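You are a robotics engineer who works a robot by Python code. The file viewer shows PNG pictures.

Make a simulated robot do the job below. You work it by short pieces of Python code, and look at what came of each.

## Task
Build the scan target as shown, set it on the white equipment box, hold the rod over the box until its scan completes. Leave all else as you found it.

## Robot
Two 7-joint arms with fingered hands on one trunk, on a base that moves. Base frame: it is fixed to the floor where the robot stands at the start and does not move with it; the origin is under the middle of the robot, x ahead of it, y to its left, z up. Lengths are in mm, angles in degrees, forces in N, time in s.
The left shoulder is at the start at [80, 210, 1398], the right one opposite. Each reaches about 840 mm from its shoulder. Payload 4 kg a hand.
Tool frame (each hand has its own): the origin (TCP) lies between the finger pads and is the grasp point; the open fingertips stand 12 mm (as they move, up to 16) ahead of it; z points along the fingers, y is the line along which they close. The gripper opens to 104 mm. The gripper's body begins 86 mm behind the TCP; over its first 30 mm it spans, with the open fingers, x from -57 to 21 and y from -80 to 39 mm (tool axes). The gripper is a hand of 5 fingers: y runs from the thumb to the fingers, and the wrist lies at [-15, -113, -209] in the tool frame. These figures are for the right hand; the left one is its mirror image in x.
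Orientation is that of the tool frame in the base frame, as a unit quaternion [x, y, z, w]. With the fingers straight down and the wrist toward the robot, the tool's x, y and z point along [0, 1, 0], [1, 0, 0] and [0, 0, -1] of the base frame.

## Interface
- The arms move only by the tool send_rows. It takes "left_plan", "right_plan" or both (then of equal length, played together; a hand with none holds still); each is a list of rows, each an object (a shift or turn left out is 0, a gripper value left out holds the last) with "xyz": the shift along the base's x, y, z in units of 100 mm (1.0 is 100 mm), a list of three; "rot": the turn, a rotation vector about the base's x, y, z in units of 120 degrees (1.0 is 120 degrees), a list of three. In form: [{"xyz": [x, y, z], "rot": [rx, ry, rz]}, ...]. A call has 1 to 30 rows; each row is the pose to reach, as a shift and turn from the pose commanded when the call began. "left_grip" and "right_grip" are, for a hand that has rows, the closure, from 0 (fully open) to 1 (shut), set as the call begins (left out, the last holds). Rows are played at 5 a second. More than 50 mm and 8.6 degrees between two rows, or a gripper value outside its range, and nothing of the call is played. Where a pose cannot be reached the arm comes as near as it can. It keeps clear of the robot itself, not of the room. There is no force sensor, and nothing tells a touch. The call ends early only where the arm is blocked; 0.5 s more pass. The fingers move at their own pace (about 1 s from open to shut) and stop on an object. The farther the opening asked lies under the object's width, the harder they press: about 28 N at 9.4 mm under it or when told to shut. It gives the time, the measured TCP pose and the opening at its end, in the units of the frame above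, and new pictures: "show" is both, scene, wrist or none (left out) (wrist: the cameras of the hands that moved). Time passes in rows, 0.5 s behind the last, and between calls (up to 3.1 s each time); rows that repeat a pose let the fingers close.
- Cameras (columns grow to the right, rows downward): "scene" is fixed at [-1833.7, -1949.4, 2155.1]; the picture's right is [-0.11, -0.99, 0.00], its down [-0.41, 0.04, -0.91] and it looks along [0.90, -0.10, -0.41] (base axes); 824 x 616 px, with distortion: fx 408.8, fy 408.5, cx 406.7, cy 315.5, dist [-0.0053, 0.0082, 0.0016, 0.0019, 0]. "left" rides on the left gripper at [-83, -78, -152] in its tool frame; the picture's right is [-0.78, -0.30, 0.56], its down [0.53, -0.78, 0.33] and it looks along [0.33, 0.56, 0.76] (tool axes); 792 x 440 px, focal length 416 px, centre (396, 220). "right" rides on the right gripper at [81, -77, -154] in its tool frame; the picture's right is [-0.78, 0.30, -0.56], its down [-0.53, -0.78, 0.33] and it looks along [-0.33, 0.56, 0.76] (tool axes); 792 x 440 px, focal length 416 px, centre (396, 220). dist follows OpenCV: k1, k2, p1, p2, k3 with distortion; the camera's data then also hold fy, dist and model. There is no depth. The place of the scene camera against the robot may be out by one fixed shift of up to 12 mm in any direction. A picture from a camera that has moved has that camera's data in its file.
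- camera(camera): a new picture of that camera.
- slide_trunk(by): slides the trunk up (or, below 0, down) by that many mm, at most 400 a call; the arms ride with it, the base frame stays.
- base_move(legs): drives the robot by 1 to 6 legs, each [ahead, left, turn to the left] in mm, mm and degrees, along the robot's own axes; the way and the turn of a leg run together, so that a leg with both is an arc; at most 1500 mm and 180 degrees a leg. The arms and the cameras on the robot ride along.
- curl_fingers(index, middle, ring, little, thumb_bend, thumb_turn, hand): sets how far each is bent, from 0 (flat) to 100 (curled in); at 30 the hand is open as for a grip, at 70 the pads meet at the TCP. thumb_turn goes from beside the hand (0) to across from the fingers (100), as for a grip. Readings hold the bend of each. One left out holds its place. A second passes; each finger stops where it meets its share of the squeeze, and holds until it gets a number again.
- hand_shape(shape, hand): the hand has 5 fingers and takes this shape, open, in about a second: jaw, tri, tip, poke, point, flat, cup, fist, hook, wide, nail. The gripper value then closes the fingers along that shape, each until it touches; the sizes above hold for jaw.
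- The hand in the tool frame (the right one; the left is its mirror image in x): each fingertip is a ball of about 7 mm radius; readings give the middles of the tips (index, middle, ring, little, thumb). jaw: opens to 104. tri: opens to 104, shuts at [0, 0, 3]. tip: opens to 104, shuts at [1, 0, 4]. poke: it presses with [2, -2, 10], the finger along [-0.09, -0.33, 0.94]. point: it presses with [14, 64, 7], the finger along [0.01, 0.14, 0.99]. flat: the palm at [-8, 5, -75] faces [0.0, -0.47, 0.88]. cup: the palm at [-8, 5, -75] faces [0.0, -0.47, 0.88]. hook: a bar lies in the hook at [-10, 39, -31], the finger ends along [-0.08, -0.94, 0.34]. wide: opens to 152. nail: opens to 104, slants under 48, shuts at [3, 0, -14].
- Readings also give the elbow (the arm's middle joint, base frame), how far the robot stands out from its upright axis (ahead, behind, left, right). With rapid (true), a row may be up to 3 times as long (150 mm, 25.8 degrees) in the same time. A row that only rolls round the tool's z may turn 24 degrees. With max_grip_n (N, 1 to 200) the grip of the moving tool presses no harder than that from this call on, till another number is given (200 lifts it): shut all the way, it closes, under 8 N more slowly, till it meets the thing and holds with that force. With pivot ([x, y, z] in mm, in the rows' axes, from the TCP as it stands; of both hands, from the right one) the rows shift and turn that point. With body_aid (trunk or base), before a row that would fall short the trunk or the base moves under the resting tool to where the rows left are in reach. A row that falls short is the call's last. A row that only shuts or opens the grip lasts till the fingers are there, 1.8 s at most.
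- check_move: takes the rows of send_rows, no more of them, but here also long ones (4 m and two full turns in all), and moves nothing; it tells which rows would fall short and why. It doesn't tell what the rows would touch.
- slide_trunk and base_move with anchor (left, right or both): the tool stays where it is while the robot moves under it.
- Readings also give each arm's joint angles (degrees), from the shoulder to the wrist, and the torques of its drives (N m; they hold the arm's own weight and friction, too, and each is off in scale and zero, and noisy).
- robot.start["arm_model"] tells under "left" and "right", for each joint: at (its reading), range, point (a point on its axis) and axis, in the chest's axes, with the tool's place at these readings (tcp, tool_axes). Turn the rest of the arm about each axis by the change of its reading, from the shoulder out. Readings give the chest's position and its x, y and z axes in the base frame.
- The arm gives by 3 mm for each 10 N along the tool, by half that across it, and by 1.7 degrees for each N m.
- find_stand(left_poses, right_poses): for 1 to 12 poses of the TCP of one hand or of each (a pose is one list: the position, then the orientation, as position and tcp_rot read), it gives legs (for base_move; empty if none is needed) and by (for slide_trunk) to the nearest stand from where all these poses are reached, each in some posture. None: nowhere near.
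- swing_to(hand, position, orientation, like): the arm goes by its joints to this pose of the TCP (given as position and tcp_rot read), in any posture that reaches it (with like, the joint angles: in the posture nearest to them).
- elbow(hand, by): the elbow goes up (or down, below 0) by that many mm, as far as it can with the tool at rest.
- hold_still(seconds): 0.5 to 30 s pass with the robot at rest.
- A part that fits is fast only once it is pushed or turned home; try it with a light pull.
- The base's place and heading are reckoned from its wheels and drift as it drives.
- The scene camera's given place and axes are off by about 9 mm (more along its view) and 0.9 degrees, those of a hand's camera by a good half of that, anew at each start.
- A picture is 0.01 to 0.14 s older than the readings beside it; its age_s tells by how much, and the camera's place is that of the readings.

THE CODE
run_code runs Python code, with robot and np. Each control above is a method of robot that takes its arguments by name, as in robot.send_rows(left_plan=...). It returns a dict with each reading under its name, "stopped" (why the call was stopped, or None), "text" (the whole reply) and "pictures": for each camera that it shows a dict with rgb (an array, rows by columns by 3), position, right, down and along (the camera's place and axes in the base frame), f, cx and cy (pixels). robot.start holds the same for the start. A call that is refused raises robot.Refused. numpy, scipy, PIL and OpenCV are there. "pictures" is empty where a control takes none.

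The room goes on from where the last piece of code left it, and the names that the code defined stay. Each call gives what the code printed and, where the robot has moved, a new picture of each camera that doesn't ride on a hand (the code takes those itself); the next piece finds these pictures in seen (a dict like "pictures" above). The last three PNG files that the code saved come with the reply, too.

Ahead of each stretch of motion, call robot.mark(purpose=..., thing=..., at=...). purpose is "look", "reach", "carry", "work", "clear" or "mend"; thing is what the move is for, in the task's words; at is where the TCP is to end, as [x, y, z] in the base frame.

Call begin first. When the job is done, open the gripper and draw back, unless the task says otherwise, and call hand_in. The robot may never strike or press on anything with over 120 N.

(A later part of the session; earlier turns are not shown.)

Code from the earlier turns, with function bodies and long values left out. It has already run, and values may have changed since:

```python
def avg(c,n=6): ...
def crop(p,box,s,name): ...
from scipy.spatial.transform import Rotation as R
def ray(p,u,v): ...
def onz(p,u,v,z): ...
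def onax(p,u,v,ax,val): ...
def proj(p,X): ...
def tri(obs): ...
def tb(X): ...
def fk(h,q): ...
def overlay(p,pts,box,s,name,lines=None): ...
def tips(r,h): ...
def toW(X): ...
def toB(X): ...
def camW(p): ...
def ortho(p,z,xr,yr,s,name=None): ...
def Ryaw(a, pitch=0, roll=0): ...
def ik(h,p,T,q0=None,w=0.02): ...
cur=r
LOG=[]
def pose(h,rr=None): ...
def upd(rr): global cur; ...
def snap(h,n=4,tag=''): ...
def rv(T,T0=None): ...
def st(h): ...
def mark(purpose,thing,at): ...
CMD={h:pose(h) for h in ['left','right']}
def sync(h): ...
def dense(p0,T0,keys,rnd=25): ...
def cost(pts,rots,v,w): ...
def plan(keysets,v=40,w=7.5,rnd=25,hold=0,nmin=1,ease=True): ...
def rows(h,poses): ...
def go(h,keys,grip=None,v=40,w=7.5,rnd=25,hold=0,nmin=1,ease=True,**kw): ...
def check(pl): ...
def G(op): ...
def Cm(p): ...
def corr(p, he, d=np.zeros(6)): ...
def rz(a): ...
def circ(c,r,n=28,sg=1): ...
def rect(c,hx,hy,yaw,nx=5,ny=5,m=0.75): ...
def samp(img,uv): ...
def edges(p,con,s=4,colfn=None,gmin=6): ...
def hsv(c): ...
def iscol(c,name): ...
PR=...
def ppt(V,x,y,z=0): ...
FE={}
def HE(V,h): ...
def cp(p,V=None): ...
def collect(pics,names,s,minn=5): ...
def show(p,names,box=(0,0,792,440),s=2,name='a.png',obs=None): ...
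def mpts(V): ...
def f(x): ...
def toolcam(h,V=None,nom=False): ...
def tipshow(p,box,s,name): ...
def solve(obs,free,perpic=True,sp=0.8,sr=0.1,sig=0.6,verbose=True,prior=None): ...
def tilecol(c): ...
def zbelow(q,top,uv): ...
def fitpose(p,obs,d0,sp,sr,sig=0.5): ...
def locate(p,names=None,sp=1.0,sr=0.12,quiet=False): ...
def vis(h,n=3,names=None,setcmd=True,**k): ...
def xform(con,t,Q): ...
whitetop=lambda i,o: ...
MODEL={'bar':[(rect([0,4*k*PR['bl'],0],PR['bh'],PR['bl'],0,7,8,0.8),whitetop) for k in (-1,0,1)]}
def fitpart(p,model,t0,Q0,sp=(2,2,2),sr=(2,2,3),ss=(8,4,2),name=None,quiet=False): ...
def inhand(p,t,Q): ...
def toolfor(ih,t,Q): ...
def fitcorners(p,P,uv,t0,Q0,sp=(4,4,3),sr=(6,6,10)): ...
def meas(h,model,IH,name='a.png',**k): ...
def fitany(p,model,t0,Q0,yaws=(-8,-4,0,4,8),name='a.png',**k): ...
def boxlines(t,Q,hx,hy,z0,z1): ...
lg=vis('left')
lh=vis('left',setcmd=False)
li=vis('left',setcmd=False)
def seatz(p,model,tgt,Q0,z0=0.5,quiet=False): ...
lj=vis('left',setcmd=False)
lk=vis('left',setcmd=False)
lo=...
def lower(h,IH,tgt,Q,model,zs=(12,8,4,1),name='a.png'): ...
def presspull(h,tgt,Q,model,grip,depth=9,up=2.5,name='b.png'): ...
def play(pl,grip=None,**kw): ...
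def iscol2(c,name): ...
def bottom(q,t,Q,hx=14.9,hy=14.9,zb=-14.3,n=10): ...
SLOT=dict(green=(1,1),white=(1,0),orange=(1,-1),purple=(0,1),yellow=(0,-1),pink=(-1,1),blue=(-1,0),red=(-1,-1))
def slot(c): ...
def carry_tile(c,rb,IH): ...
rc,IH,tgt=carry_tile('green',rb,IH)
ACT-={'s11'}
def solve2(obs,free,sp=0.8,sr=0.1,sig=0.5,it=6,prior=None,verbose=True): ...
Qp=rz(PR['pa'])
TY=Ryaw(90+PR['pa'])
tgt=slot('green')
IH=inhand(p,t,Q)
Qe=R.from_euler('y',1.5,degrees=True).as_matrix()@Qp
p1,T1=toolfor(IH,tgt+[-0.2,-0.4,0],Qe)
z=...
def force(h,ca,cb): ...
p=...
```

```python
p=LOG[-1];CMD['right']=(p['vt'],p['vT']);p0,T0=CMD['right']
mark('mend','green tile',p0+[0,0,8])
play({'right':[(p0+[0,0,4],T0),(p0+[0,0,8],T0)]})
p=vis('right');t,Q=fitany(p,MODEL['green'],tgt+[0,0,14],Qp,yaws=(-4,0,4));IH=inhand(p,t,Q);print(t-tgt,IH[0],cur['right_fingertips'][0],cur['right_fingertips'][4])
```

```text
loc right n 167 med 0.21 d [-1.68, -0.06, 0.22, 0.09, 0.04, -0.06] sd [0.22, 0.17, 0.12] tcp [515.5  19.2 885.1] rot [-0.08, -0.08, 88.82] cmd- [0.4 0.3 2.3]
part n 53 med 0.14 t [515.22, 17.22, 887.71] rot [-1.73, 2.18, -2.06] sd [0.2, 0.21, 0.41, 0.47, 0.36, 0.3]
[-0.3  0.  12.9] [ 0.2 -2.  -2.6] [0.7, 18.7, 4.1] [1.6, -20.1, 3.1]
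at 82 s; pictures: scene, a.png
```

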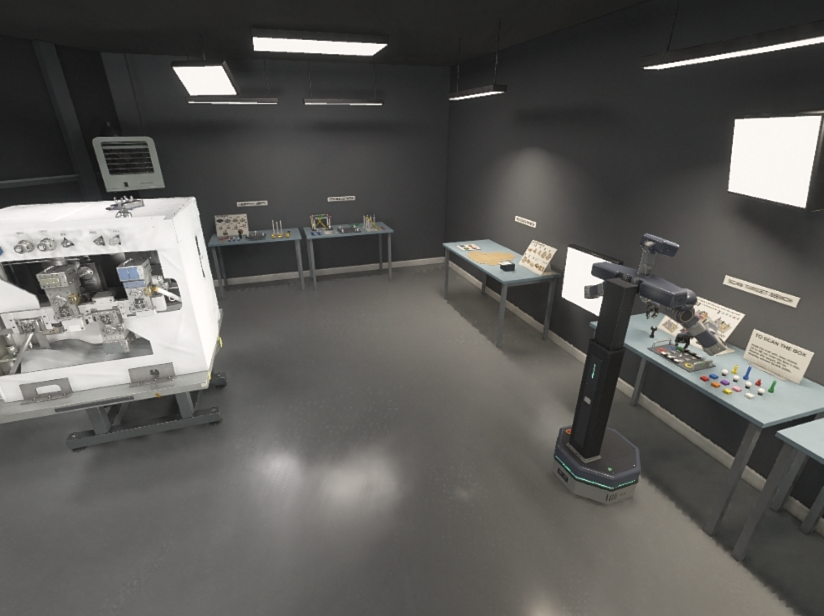

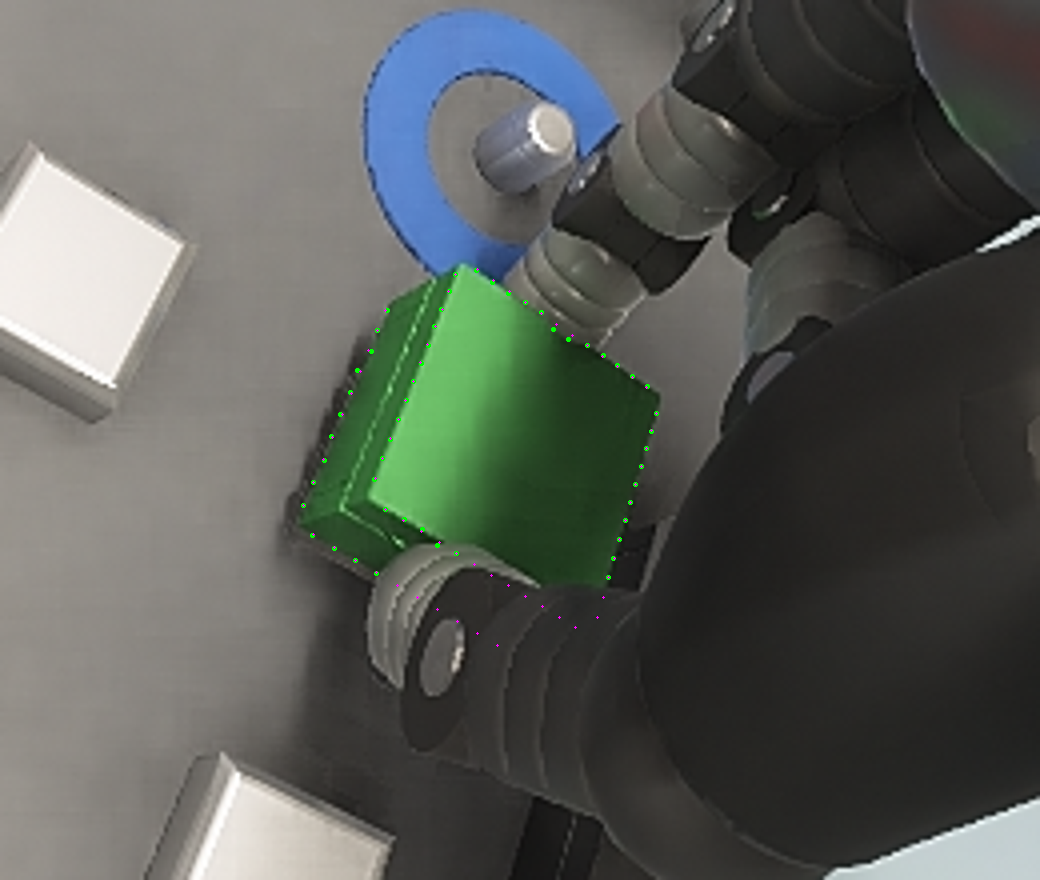

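```python
p0,T0=CMD['right']
play({'right':[(p0+[0.2,0,-z],T0) for z in (3,7,10.5)]})
p=vis('right',setcmd=False);z=seatz(p,MODEL['green'],tgt,Qp,2);cfree=cur
if z<4:
    p0,T0=CMD['right'];top=tgt+[0,0.5,11]
    play({'right':[(p0,T0),(p0+[0,0,5],T0),(top+[0,0,5],T0)]},{'right':G(35)})
    p=vis('right');z=seatz(p,MODEL['green'],tgt,Qp,2)
    mark('work','green tile',top)
    play({'right':[(top+[0,0,5],T0),(top+[0,0,5],T0),(top+[0,0,2],T0)]},{'right':1.0})
    p=vis('right',setcmd=False);z=seatz(p,MODEL['green'],tgt,Qp,2);print(force('right',cfree,cur),cur['right_fingertips'],cur['right_opening']);crop(p,(250,140,600,420),3.5,'a.png')
    play({'right':[(top-[0,0,z],T0) for z in (2,6,10,12)]})
    p=vis('right',setcmd=False);z=seatz(p,MODEL['green'],tgt,Qp,0);print(force('right',cfree,cur),cur['right_fingertips']);crop(p,(250,140,600,420),3.5,'b.png')
```

```text
loc right n 164 med 0.22 d [0.12, 0.11, -0.74, -0.04, -0.0, -0.01] sd [0.21, 0.15, 0.11] tcp [515.1  18.7 875.2] rot [-0.0, -0.11, 88.86] cmd- [ 0.6  0.5 -0.7]
seat height 1.82 [0.02, -0.01]
loc right n 175 med 0.19 d [-0.36, -1.39, 0.87, 0.07, 0.03, -0.03] sd [0.23, 0.14, 0.11] tcp [514.9  17.7 890.6] rot [-0.12, -0.12, 88.82] cmd- [ 0.6 -0.   0.2]
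seat height 1.87 [-0.04, 0.04]
loc right n 178 med 0.21 d [-0.35, -0.11, -0.44, 0.07, -0.01, 0.02] sd [0.23, 0.14, 0.11] tcp [516.1  18.6 888.9] rot [-0.01, -0.21, 88.84] cmd- [-0.6 -0.9 -1.1]
seat height 0.77 [0.18, -0.32]
[-0.7 -0.1  2.4] [[0.6, 11.9, 5.0], [-9.2, -4.1, -48.5], [-24.3, -7.4, -55.2], [-36.2, -7.8, -62.4], [0.1, -14.0, 2.3]] 8.3
loc right n 172 med 0.21 d [-0.47, -0.57, -0.29, 0.03, -0.02, 0.03] sd [0.22, 0.13, 0.11] tcp [516.6  21.3 885.8] rot [0.37, -0.82, 88.67] cmd- [ -1.2  -3.6 -12. ]
seat height 0.27 [0.07, -0.11]
[-1.6  3.4 21.9] [[2.0, 10.9, 3.4], [-8.8, -2.9, -50.3], [-24.7, -6.9, -57.8], [-35.7, -8.1, -63.5], [0.4, -2.6, 2.0]]
at 87 s; pictures: scene, a.png, b.png
```

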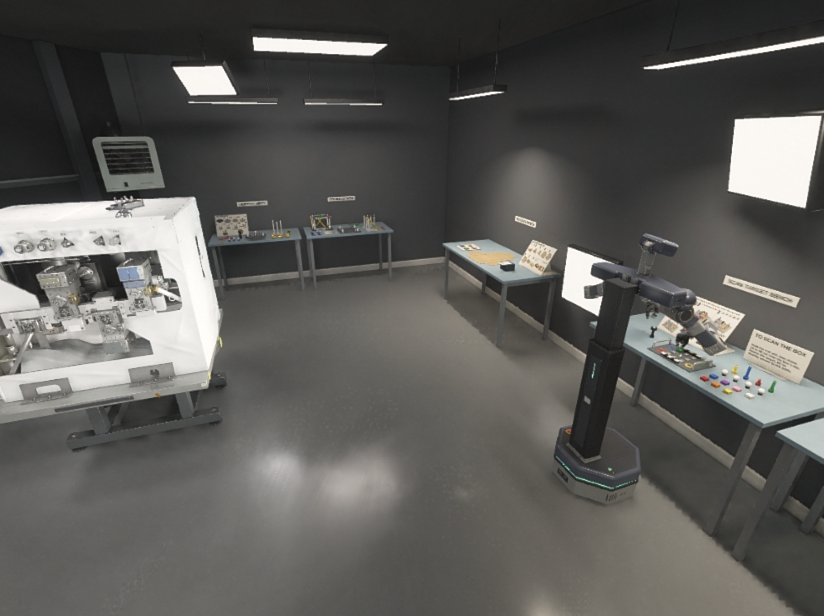

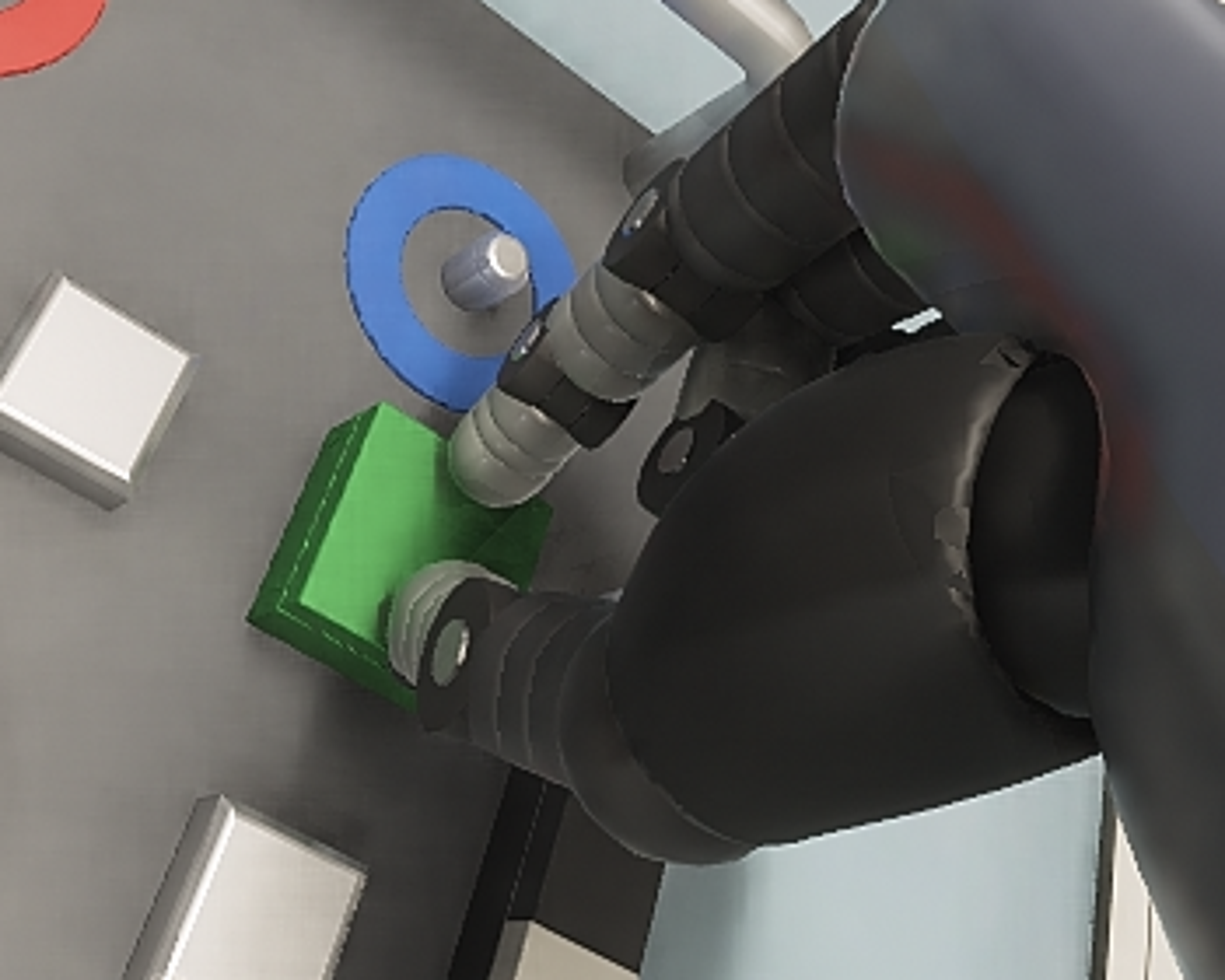

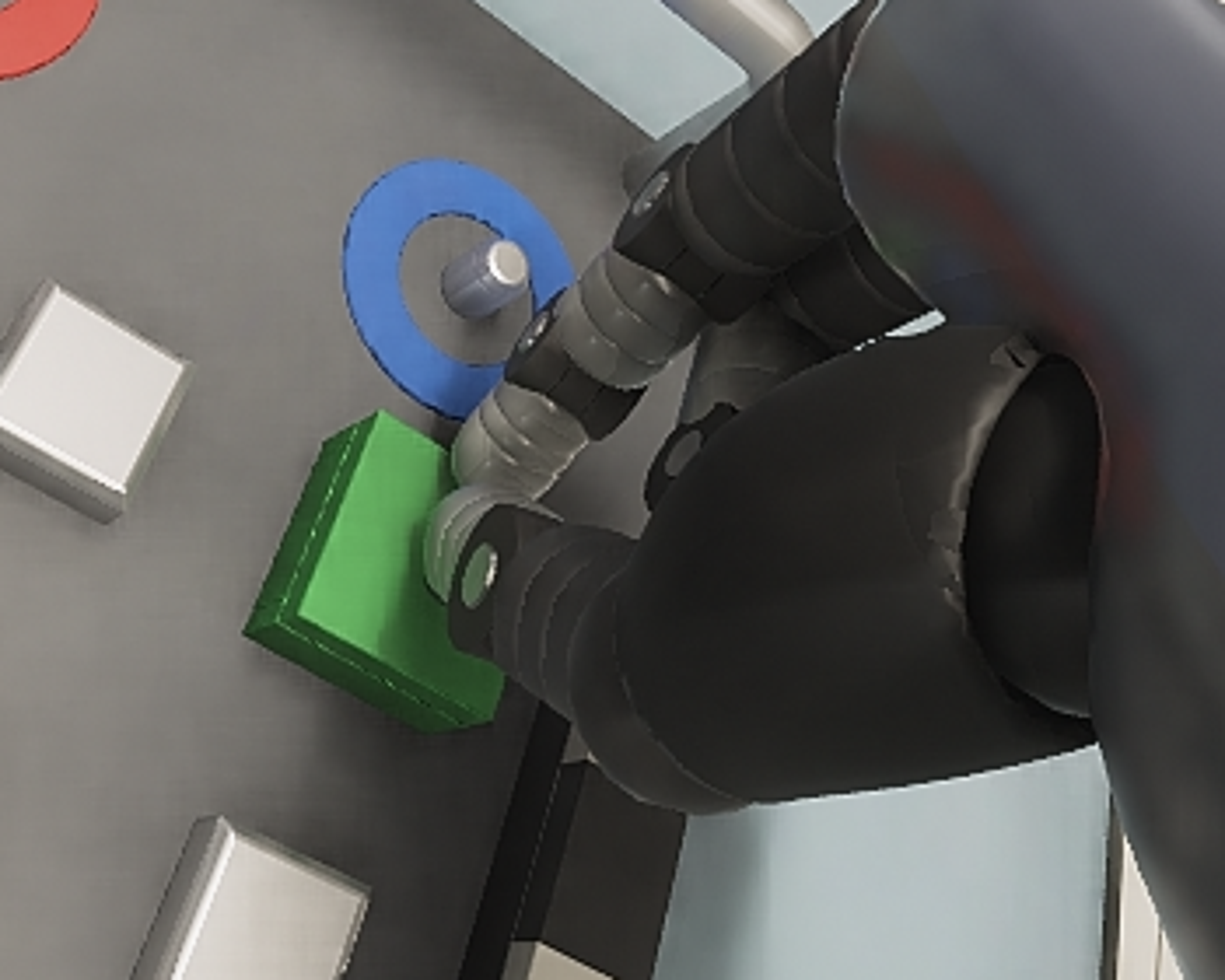

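```python
p0,T0=CMD['right']
play({'right':[(top+[0,0,-4],T0),(top+[0,0,4],T0),(top+[0,0,7],T0)]})
p=vis('right');z=seatz(p,MODEL['green'],tgt,Qp,0);print(force('right',cfree,cur))
t,Q=fitpart(p,MODEL['green'],tgt,Qp,sp=(2,2,3),sr=(3,3,3),ss=(5,3,2),name='a.png');print(t-tgt)
```

```text
loc right n 185 med 0.19 d [-0.59, -0.22, -0.12, 0.11, -0.01, -0.02] sd [0.23, 0.14, 0.11] tcp [516.4  16.4 893.2] rot [-0.18, 0.28, 88.69] cmd- [-0.9  1.3 -0.4]
seat height 0.19 [0.12, -0.14]
[-0.4 -0.5 -1.8]
part n 50 med 0.07 t [515.61, 17.0, 875.12] rot [-1.02, 1.51, -1.44] sd [0.21, 0.22, 0.55, 0.4, 0.4, 0.31]
[ 0.1 -0.2  0.3]
at 88 s; pictures: scene, a.png
```

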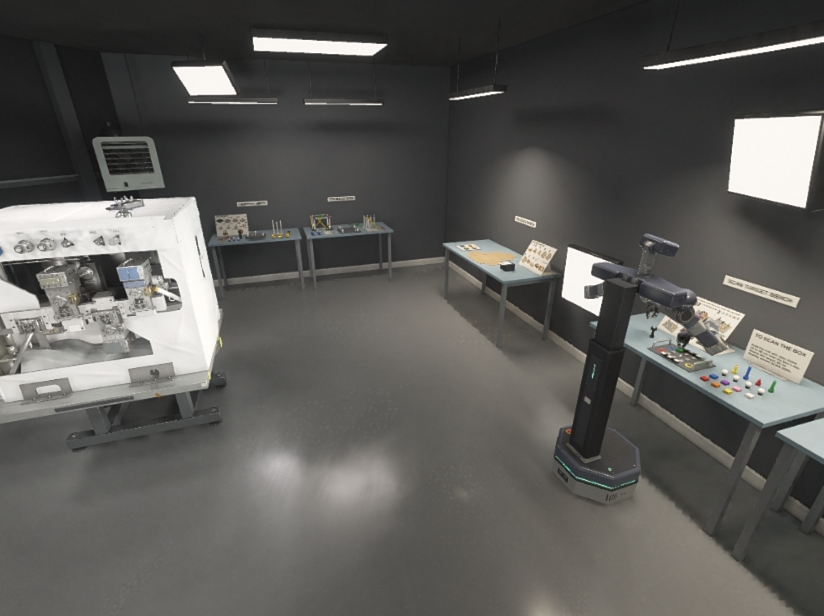

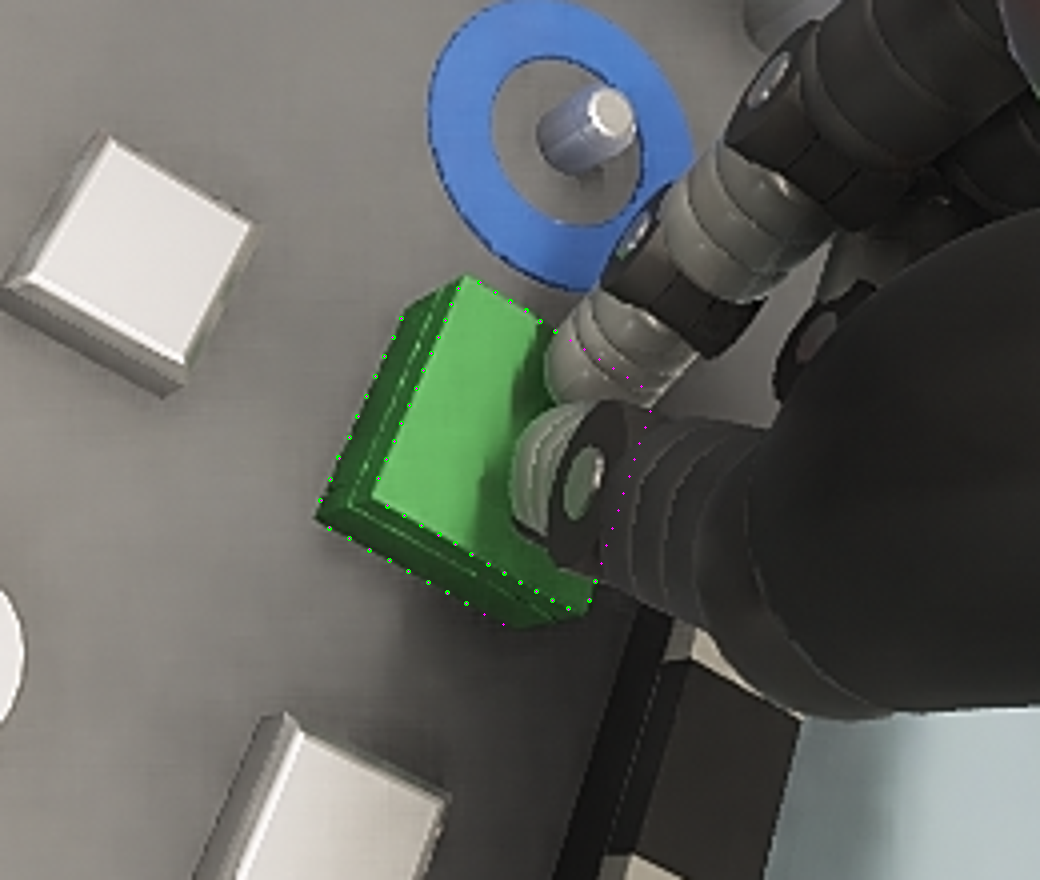

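```python
gp=tgt+[0,1.3,-1]
mark('work','green tile',gp)
play({'right':[(top+[0,0,7],TY),(top+[0,0,7],TY),(top+[0,0,6],TY),(gp+[0,0,8],TY),(gp,TY)]},{'right':G(37)})
play({'right':[(gp,TY)]},{'right':1.0},max_grip_n=3)
p=vis('right',setcmd=False);z=seatz(p,MODEL['green'],tgt,Qp,0);c0=cur;print(cur['right_opening'],cur['right_fingertips'])
play({'right':[(gp+[0,0,2],TY),(gp+[0,0,4],TY)]})
p=vis('right',setcmd=False);z=seatz(p,MODEL['green'],tgt,Qp,0);print(force('right',c0,cur),cur['right_opening'],cur['right_fingertips']);crop(p,(250,140,600,420),3.5,'a.png')
```

```text
loc right n 163 med 0.20 d [-0.29, 0.36, 0.86, 0.08, 0.06, -0.09] sd [0.21, 0.14, 0.11] tcp [515.3  18.5 873.4] rot [0.09, -0.23, 88.69] cmd- [0.2 0.  0.5]
seat height 0.43 [0.03, -0.03]
24.0 [[-0.1, 20.4, 3.7], [-9.7, -3.4, -50.6], [-25.1, -6.8, -59.2], [-36.8, -8.0, -64.8], [-0.4, -22.2, 2.7]]
loc right n 163 med 0.17 d [0.53, 0.35, -0.59, 0.04, 0.01, -0.02] sd [0.2, 0.15, 0.11] tcp [515.   19.1 876.2] rot [0.09, -0.18, 88.71] cmd- [ 0.5 -0.6  1.6]
seat height 0.39 [0.03, -0.1]
[ 1.   1.  -5.7] 21.7 [[-0.4, 19.8, 5.1], [-9.5, -2.2, -53.3], [-24.7, -5.8, -59.7], [-36.8, -6.9, -66.8], [-0.4, -22.2, 2.7]]
at 91 s; pictures: scene, a.png
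```

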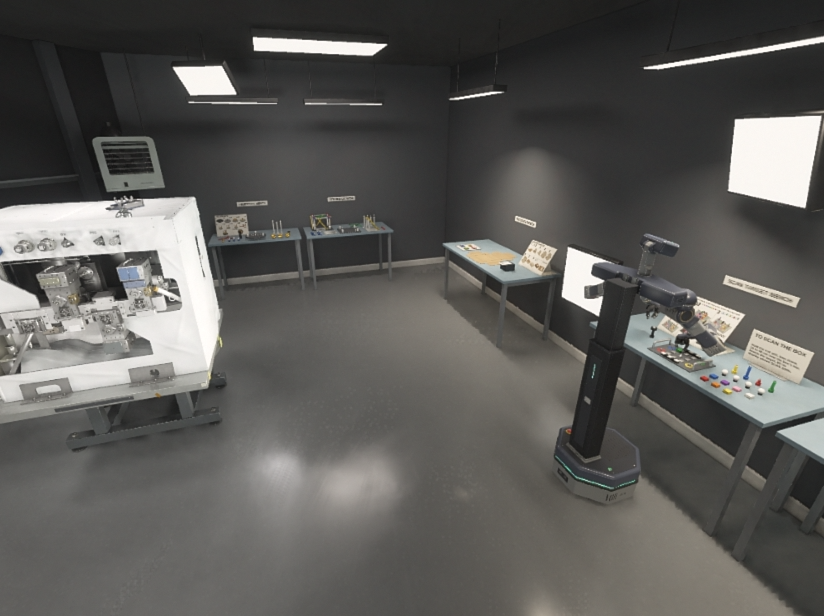

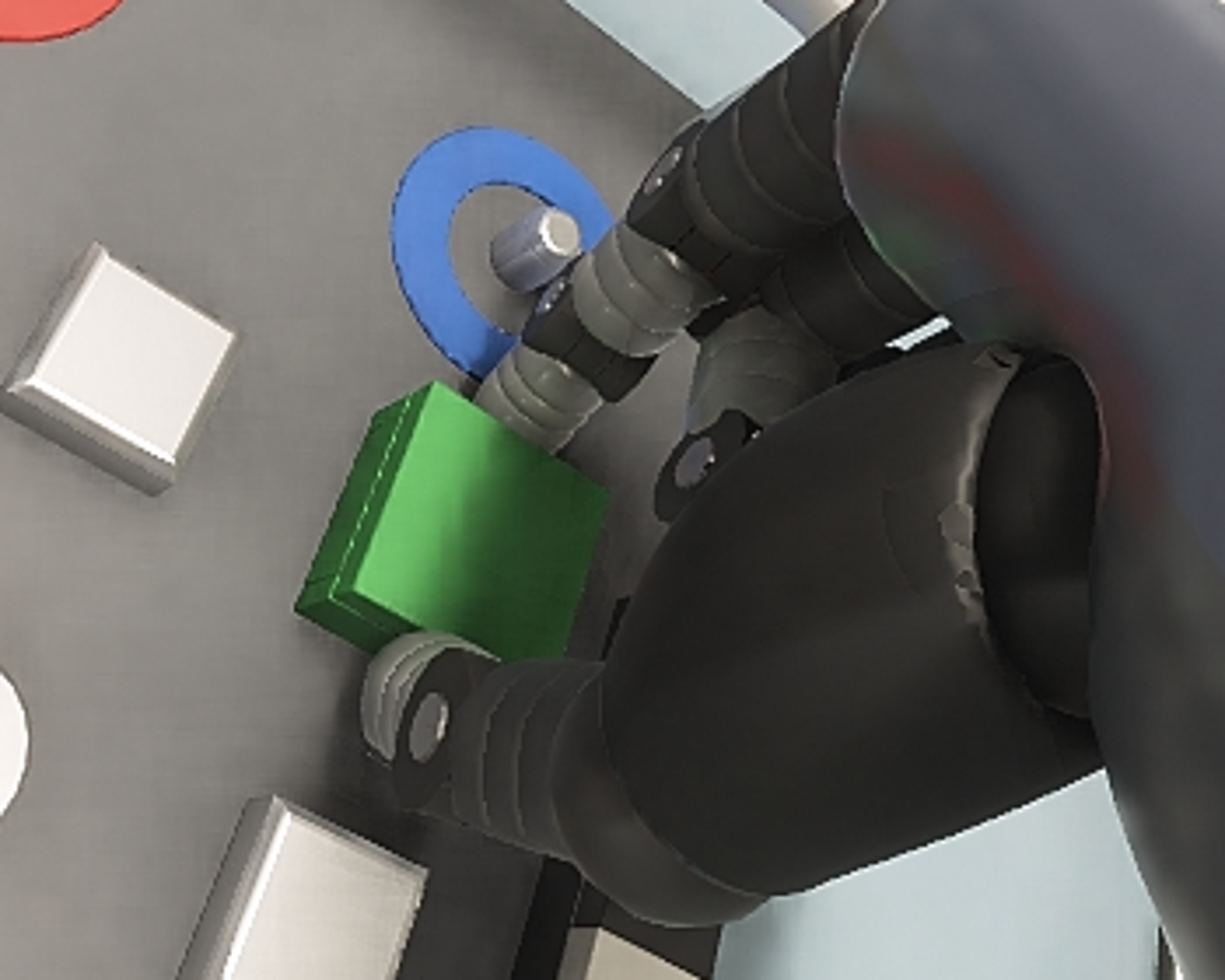

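```python
SEAT=PR['pz']+15.0
def placed(c):
    a,b=SLOT[c]
    FE['p_'+c]=(lambda V,a=a,b=b:rect(ppt(V,48.04*a,48.04*b,15.0),14.95,14.95,V['pa'],6,6),lambda i,o,c=c:iscol2(i,c) and (not iscol2(o,c) or hsv(o)[2]<hsv(i)[2]))
    ACT.add('p_'+c)
def release_tile(c):
    p0,T0=CMD['right'];mark('clear',c+' tile',p0+[0,0,24])
    play({'right':[(p0+[0,-0.7,-1],T0),(p0+[0,-0.7,7],T0),(p0+[0,0,24],T0)]},{'right':G(34)},max_grip_n=200)
def pick_tile(c,zg=1.2):
    p0,T0=CMD['right'];g=np.array([PR[c+'x'],PR[c+'y']+1.0,PR['tz']+zg])
    mark('reach',c+' tile',g)
    go('right',[(np.r_[p0[:2],945],T0),(np.r_[g[:2],945],TY),(g+[0,0,26],TY)],grip=G(45),v=44,rnd=30)
    p=vis('right')
    t,Q=fitpart(p,MODEL[c],[PR[c+'x'],PR[c+'y'],PR['tz']],Qp,sp=(2,2,.3),sr=(.3,.3,2),ss=(4,2))
    assert np.linalg.norm(t[:2]-g[:2])<4
    g=np.r_[t[0],t[1]+1.0,g[2]]
    go('right',[(g,TY)],v=14)
    play({'right':[CMD['right']]},{'right':G(23)});ACT.discard('t_'+c)
    p=vis('right',setcmd=False)
    t,Q=fitpart(p,MODEL[c],t,Q,sp=(2,2,.7),sr=(2,2,3),ss=(5,3,2),name='b.png');IH=inhand(p,t,Q);print('picked',IH[0],cur['right_opening'])
    assert cur['right_opening']>22.5
    return p,IH
def carry_tile(c,rb,IH):
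    tgt=slot(c)
    CMD['right']=(rb['vt'],rb['vT']);p0,T0=CMD['right']
    T1=TY;p1=tgt+[0,0,17]-T1@IH[0]
    mark('carry',c+' tile',p1)
    go('right',[(np.r_[p0[:2],945],T0),(np.r_[p1[:2],945],T1),(p1,T1)],v=44,rnd=32)
    ACT.discard('s%d%d'%SLOT[c])
    p=vis('right')
    t,Q=fitany(p,MODEL[c],p['vt']+p['vT']@IH[0],p['vT']@IH[1],yaws=(-4,0,4));IH=inhand(p,t,Q);print('inhand',IH[0],'err',t-tgt,cur['right_opening'])
    return p,IH,tgt
placed('green');release_tile('green')
rb,IH=pick_tile('purple')
rc,IH,tgt=carry_tile('purple',rb,IH)
```

```text
loc right n 308 med 0.24 d [-0.87, -0.81, 0.54, -0.05, -0.04, 0.02] sd [0.18, 0.1, 0.13] tcp [ 439.6 -321.7  892.8] rot [-0.09, -0.16, 88.73] cmd- [ 0.  -1.6  0.1]
part n 60 med 0.23 t [439.48, -324.76, 865.85] rot [-0.28, 0.41, -1.29] sd [0.11, 0.12, 0.25, 0.27, 0.25, 0.3]
loc right n 279 med 0.24 d [-1.3, 0.34, -0.46, 0.06, -0.11, -0.03] sd [0.15, 0.09, 0.11] tcp [ 440.6 -324.3  866.8] rot [-0.01, -0.2, 88.74] cmd- [-1.1  0.6  0.2]
part n 54 med 0.15 t [439.23, -325.12, 866.96] rot [-2.14, 0.9, -1.72] sd [0.17, 0.2, 0.37, 0.5, 0.34, 0.33]
picked [ 1.3 -0.8 -0.2] 26.8
loc right n 159 med 0.21 d [-1.01, -0.28, -0.37, -0.0, -0.05, 0.06] sd [0.19, 0.12, 0.15] tcp [469.6  19.1 890.6] rot [-0.1, 0.27, 88.76] cmd- [-0.8 -0.   1.4]
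part n 53 med 0.13 t [468.23, 17.99, 890.81] rot [-2.7, 0.58, -1.6] sd [0.17, 0.2, 0.39, 0.45, 0.34, 0.31]
inhand [ 1.4 -1.1 -0.3] err [ 0.7 -0.3 15.7] 23.4
at 101 s; pictures: scene, b.png, a.png
```

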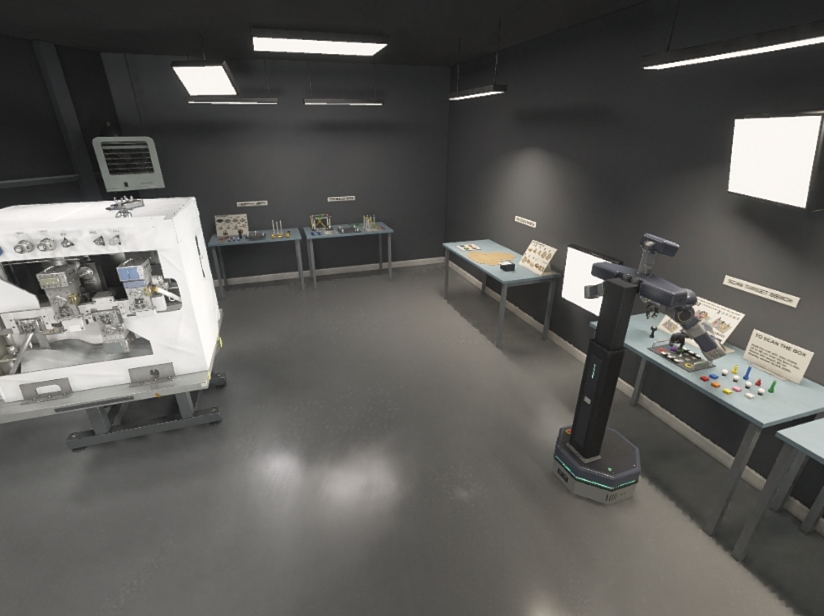

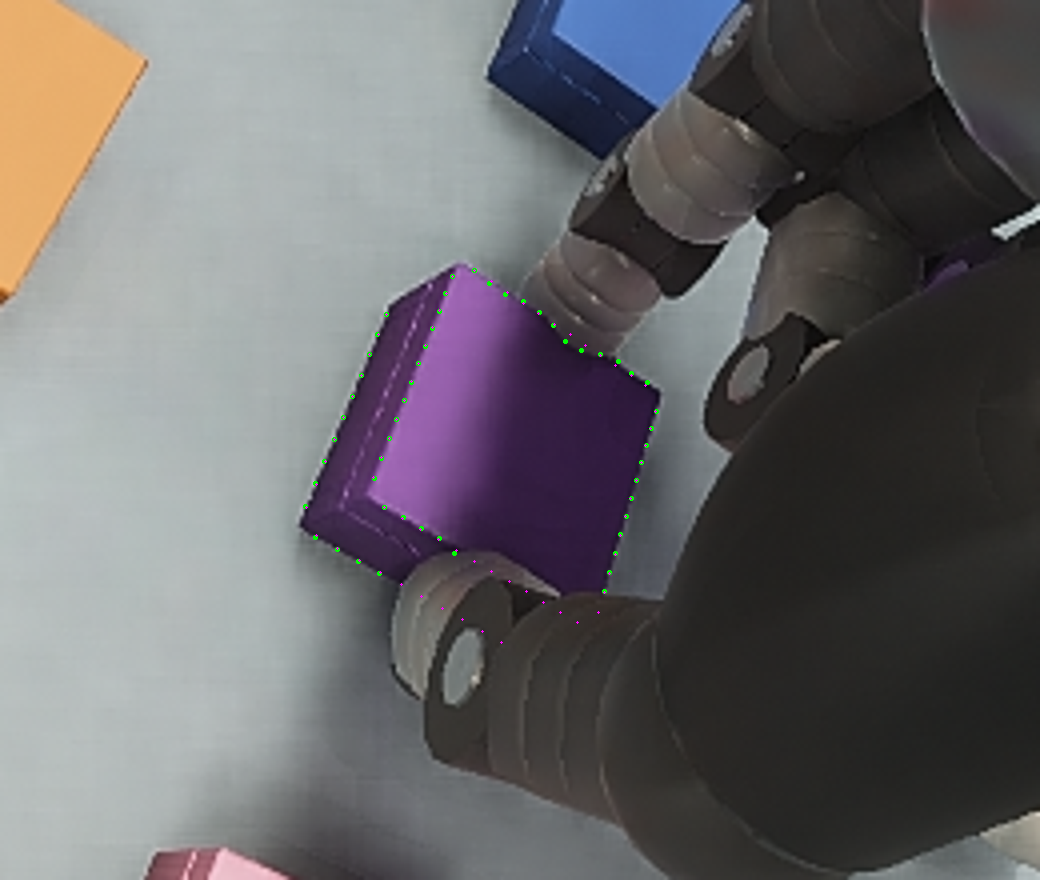

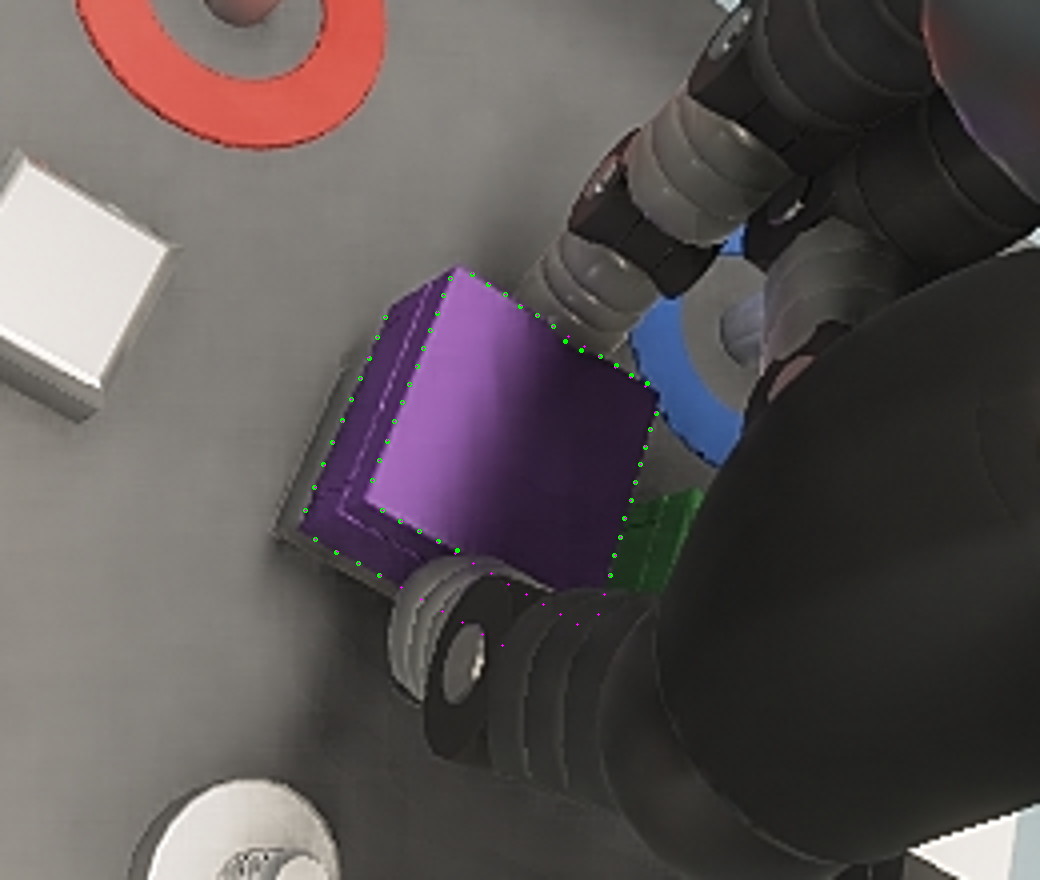

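```python
Qe=R.from_rotvec(np.radians([-1.0,1.3,0])).as_matrix()@Qp
def insert_tile(c,IH,tgt,depth=12):
    global cfree
    cfree=cur
    p1,T1=toolfor(IH,tgt+[-0.2,-0.4,0.7],Qe)
    mark('work',c+' tile',p1)
    play({'right':[(p1+[0,0,z],T1) for z in (12,8,4,1.5)]})
    p=vis('right',setcmd=False,quiet=True);z=seatz(p,MODEL[c],tgt,Qp,2);print('on stud',force('right',cfree,cur))
    assert z<3.5
    play({'right':[(p1-[0,0,z],T1) for z in (depth*.25,depth*.6,depth)]})
    p=vis('right',setcmd=False,quiet=True);z=seatz(p,MODEL[c],tgt,Qp,0);print('pressed',force('right',cfree,cur),p['vt']-tgt)
    return p,p1,T1
def lightpull(h,p,p1,T1,model,tgt,Q,N=3):
    z=p['vt'][2]
    play({h:[(np.r_[p1[:2],z-3],T1),(np.r_[p1[:2],z],T1)]},{h:1.0},max_grip_n=N)
    p=vis(h,setcmd=False,quiet=True);z1=seatz(p,model,tgt,Q,0);print('eased',force(h,cfree,cur),p['vt']-tgt,cur[h+'_opening'])
    play({h:[(np.r_[p1[:2],z+2.5],T1),(np.r_[p1[:2],z+5],T1)]})
    p=vis(h,setcmd=False,quiet=True);z2=seatz(p,model,tgt,Q,0);print('pulled',force(h,cfree,cur),p['vt']-tgt,cur[h+'_opening'])
    crop(p,(250,140,600,420),3,'b.png');return p,z2
p,p1,T1=insert_tile('purple',IH,tgt)
p,z=lightpull('right',p,p1,T1,MODEL['purple'],tgt,Qp)
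```

```text
seat height 1.64 [-0.29, 0.2]
on stud [2.7 0.9 0.1]
seat height 0.14 [-0.03, -0.0]
pressed [ 4.   1.8 12.1] [-0.1  0.7 -3.2]
seat height 0.12 [-0.03, 0.03]
eased [4.8 2.3 0. ] [-0.6  0.4 -1.3] 26.3
seat height -0.03 [-0.02, -0.04]
pulled [ 1.8  2.5 -2.9] [-1.9  0.9  3. ] 28.2
at 105 s; pictures: scene, b.png
```

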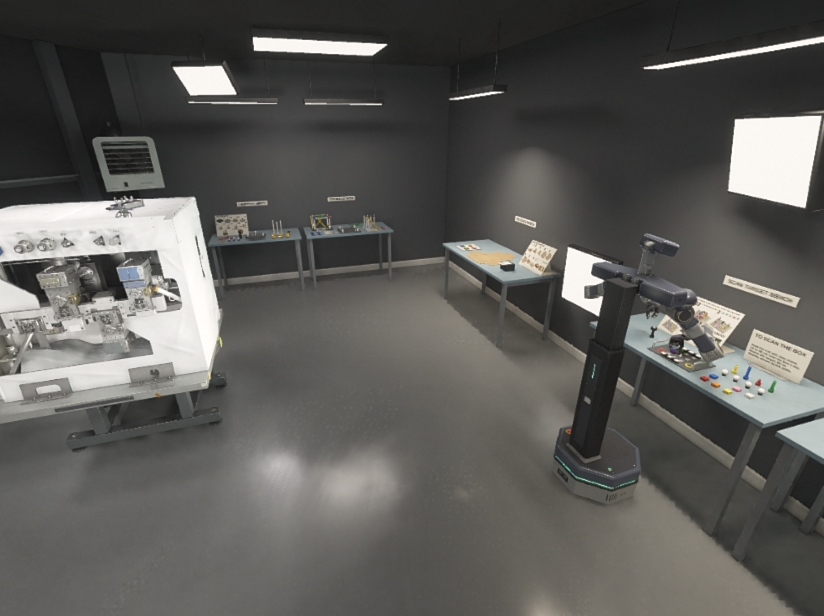

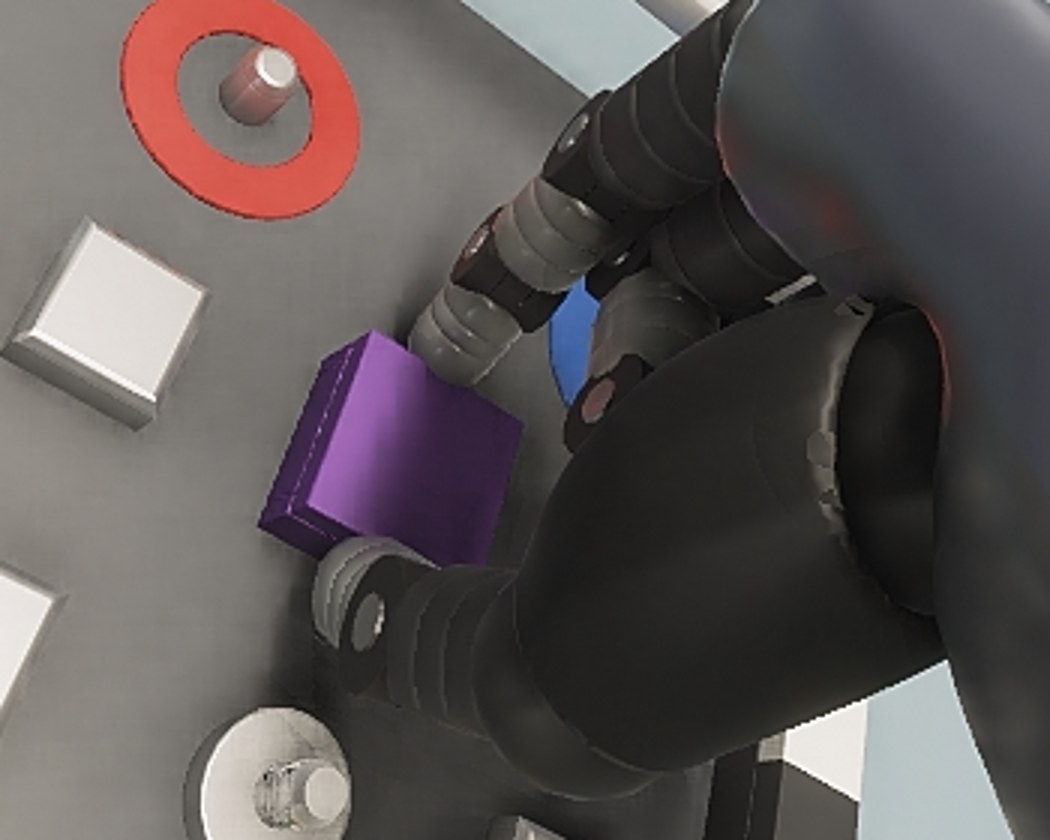

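```python
def press_tile(c,IH,tgt,depth=12):
    global cfree
    cfree=cur
    p1,T1=toolfor(IH,tgt+[-0.2,-0.4,0.7],Qe)
    assert np.linalg.norm(rv(T1,CMD['right'][1]))<7
    mark('work',c+' tile',p1)
    play({'right':[(p1+[0,0,z],T1) for z in (13,10,6,2,-3,-8,-depth)]})
    p=vis('right',setcmd=False,quiet=True);z1=seatz(p,MODEL[c],tgt,Qp,0);print('pressed',force('right',cfree,cur),p['vt']-tgt)
    if z1>0.8:
        crop(p,(250,140,600,420),3,'c.png');raise RuntimeError('not home')
    z=p['vt'][2]
    play({'right':[(np.r_[p1[:2],z+d],T1) for d in (-4,-1,1,3,5)]},{'right':1.0},max_grip_n=3)
    p=vis('right',setcmd=False,quiet=True);z2=seatz(p,MODEL[c],tgt,Qp,0);print('pulled',force('right',cfree,cur),p['vt']-tgt,cur['right_opening'])
    crop(p,(250,140,600,420),3,'c.png')
    if z2>0.7: raise RuntimeError('came free')
    placed(c);return p
placed('purple');release_tile('purple')
rb,IH=pick_tile('pink')
rc,IH,tgt=carry_tile('pink',rb,IH)
p=press_tile('pink',IH,tgt)
```

```text
loc right n 302 med 0.21 d [-0.23, 0.91, 0.25, -0.05, -0.12, 0.03] sd [0.18, 0.1, 0.16] tcp [ 434.2 -389.8  892.4] rot [0.27, -0.25, 88.6] cmd- [3.9 1.3 0.6]
part n 61 med 0.20 t [437.87, -389.91, 865.95] rot [-0.19, 0.3, -1.33] sd [0.12, 0.13, 0.25, 0.27, 0.24, 0.29]
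loc right n 194 med 0.17 d [-0.06, -0.78, -0.03, -0.07, -0.15, -0.09] sd [0.19, 0.11, 0.18] tcp [ 438.2 -389.3  868. ] rot [-0.33, 0.1, 88.59] cmd- [-0.3  0.4 -1.1]
part n 52 med 0.17 t [437.14, -390.59, 866.97] rot [-1.74, 0.94, 2.98] sd [0.17, 0.19, 0.37, 0.48, 0.34, 0.31]
picked [ 1.  -1.3  1. ] 25.4
loc right n 129 med 0.17 d [-1.4, -0.84, 0.79, -0.04, -0.04, -0.12] sd [0.16, 0.13, 0.24] tcp [421.8  22.9 895.1] rot [0.34, 0.28, 88.64] cmd- [-1.3 -2.2 -1.9]
part n 54 med 0.16 t [421.44, 21.19, 894.5] rot [-1.5, 1.03, -1.17] sd [0.19, 0.2, 0.41, 0.44, 0.37, 0.3]
inhand [ 0.3 -1.7  0.6] err [ 1.9  1.8 19.4] 26.6
seat height -0.10 [-0.11, 0.05]
pressed [-0.8 -1.8 17.7] [-0.3  1.1 -3.9]
seat height -0.03 [-0.14, 0.04]
pulled [ 0.5  0.1 -1.8] [-0.5  0.7 -0.4] 24.7
at 118 s; pictures: scene, b.png, a.png, c.png
```

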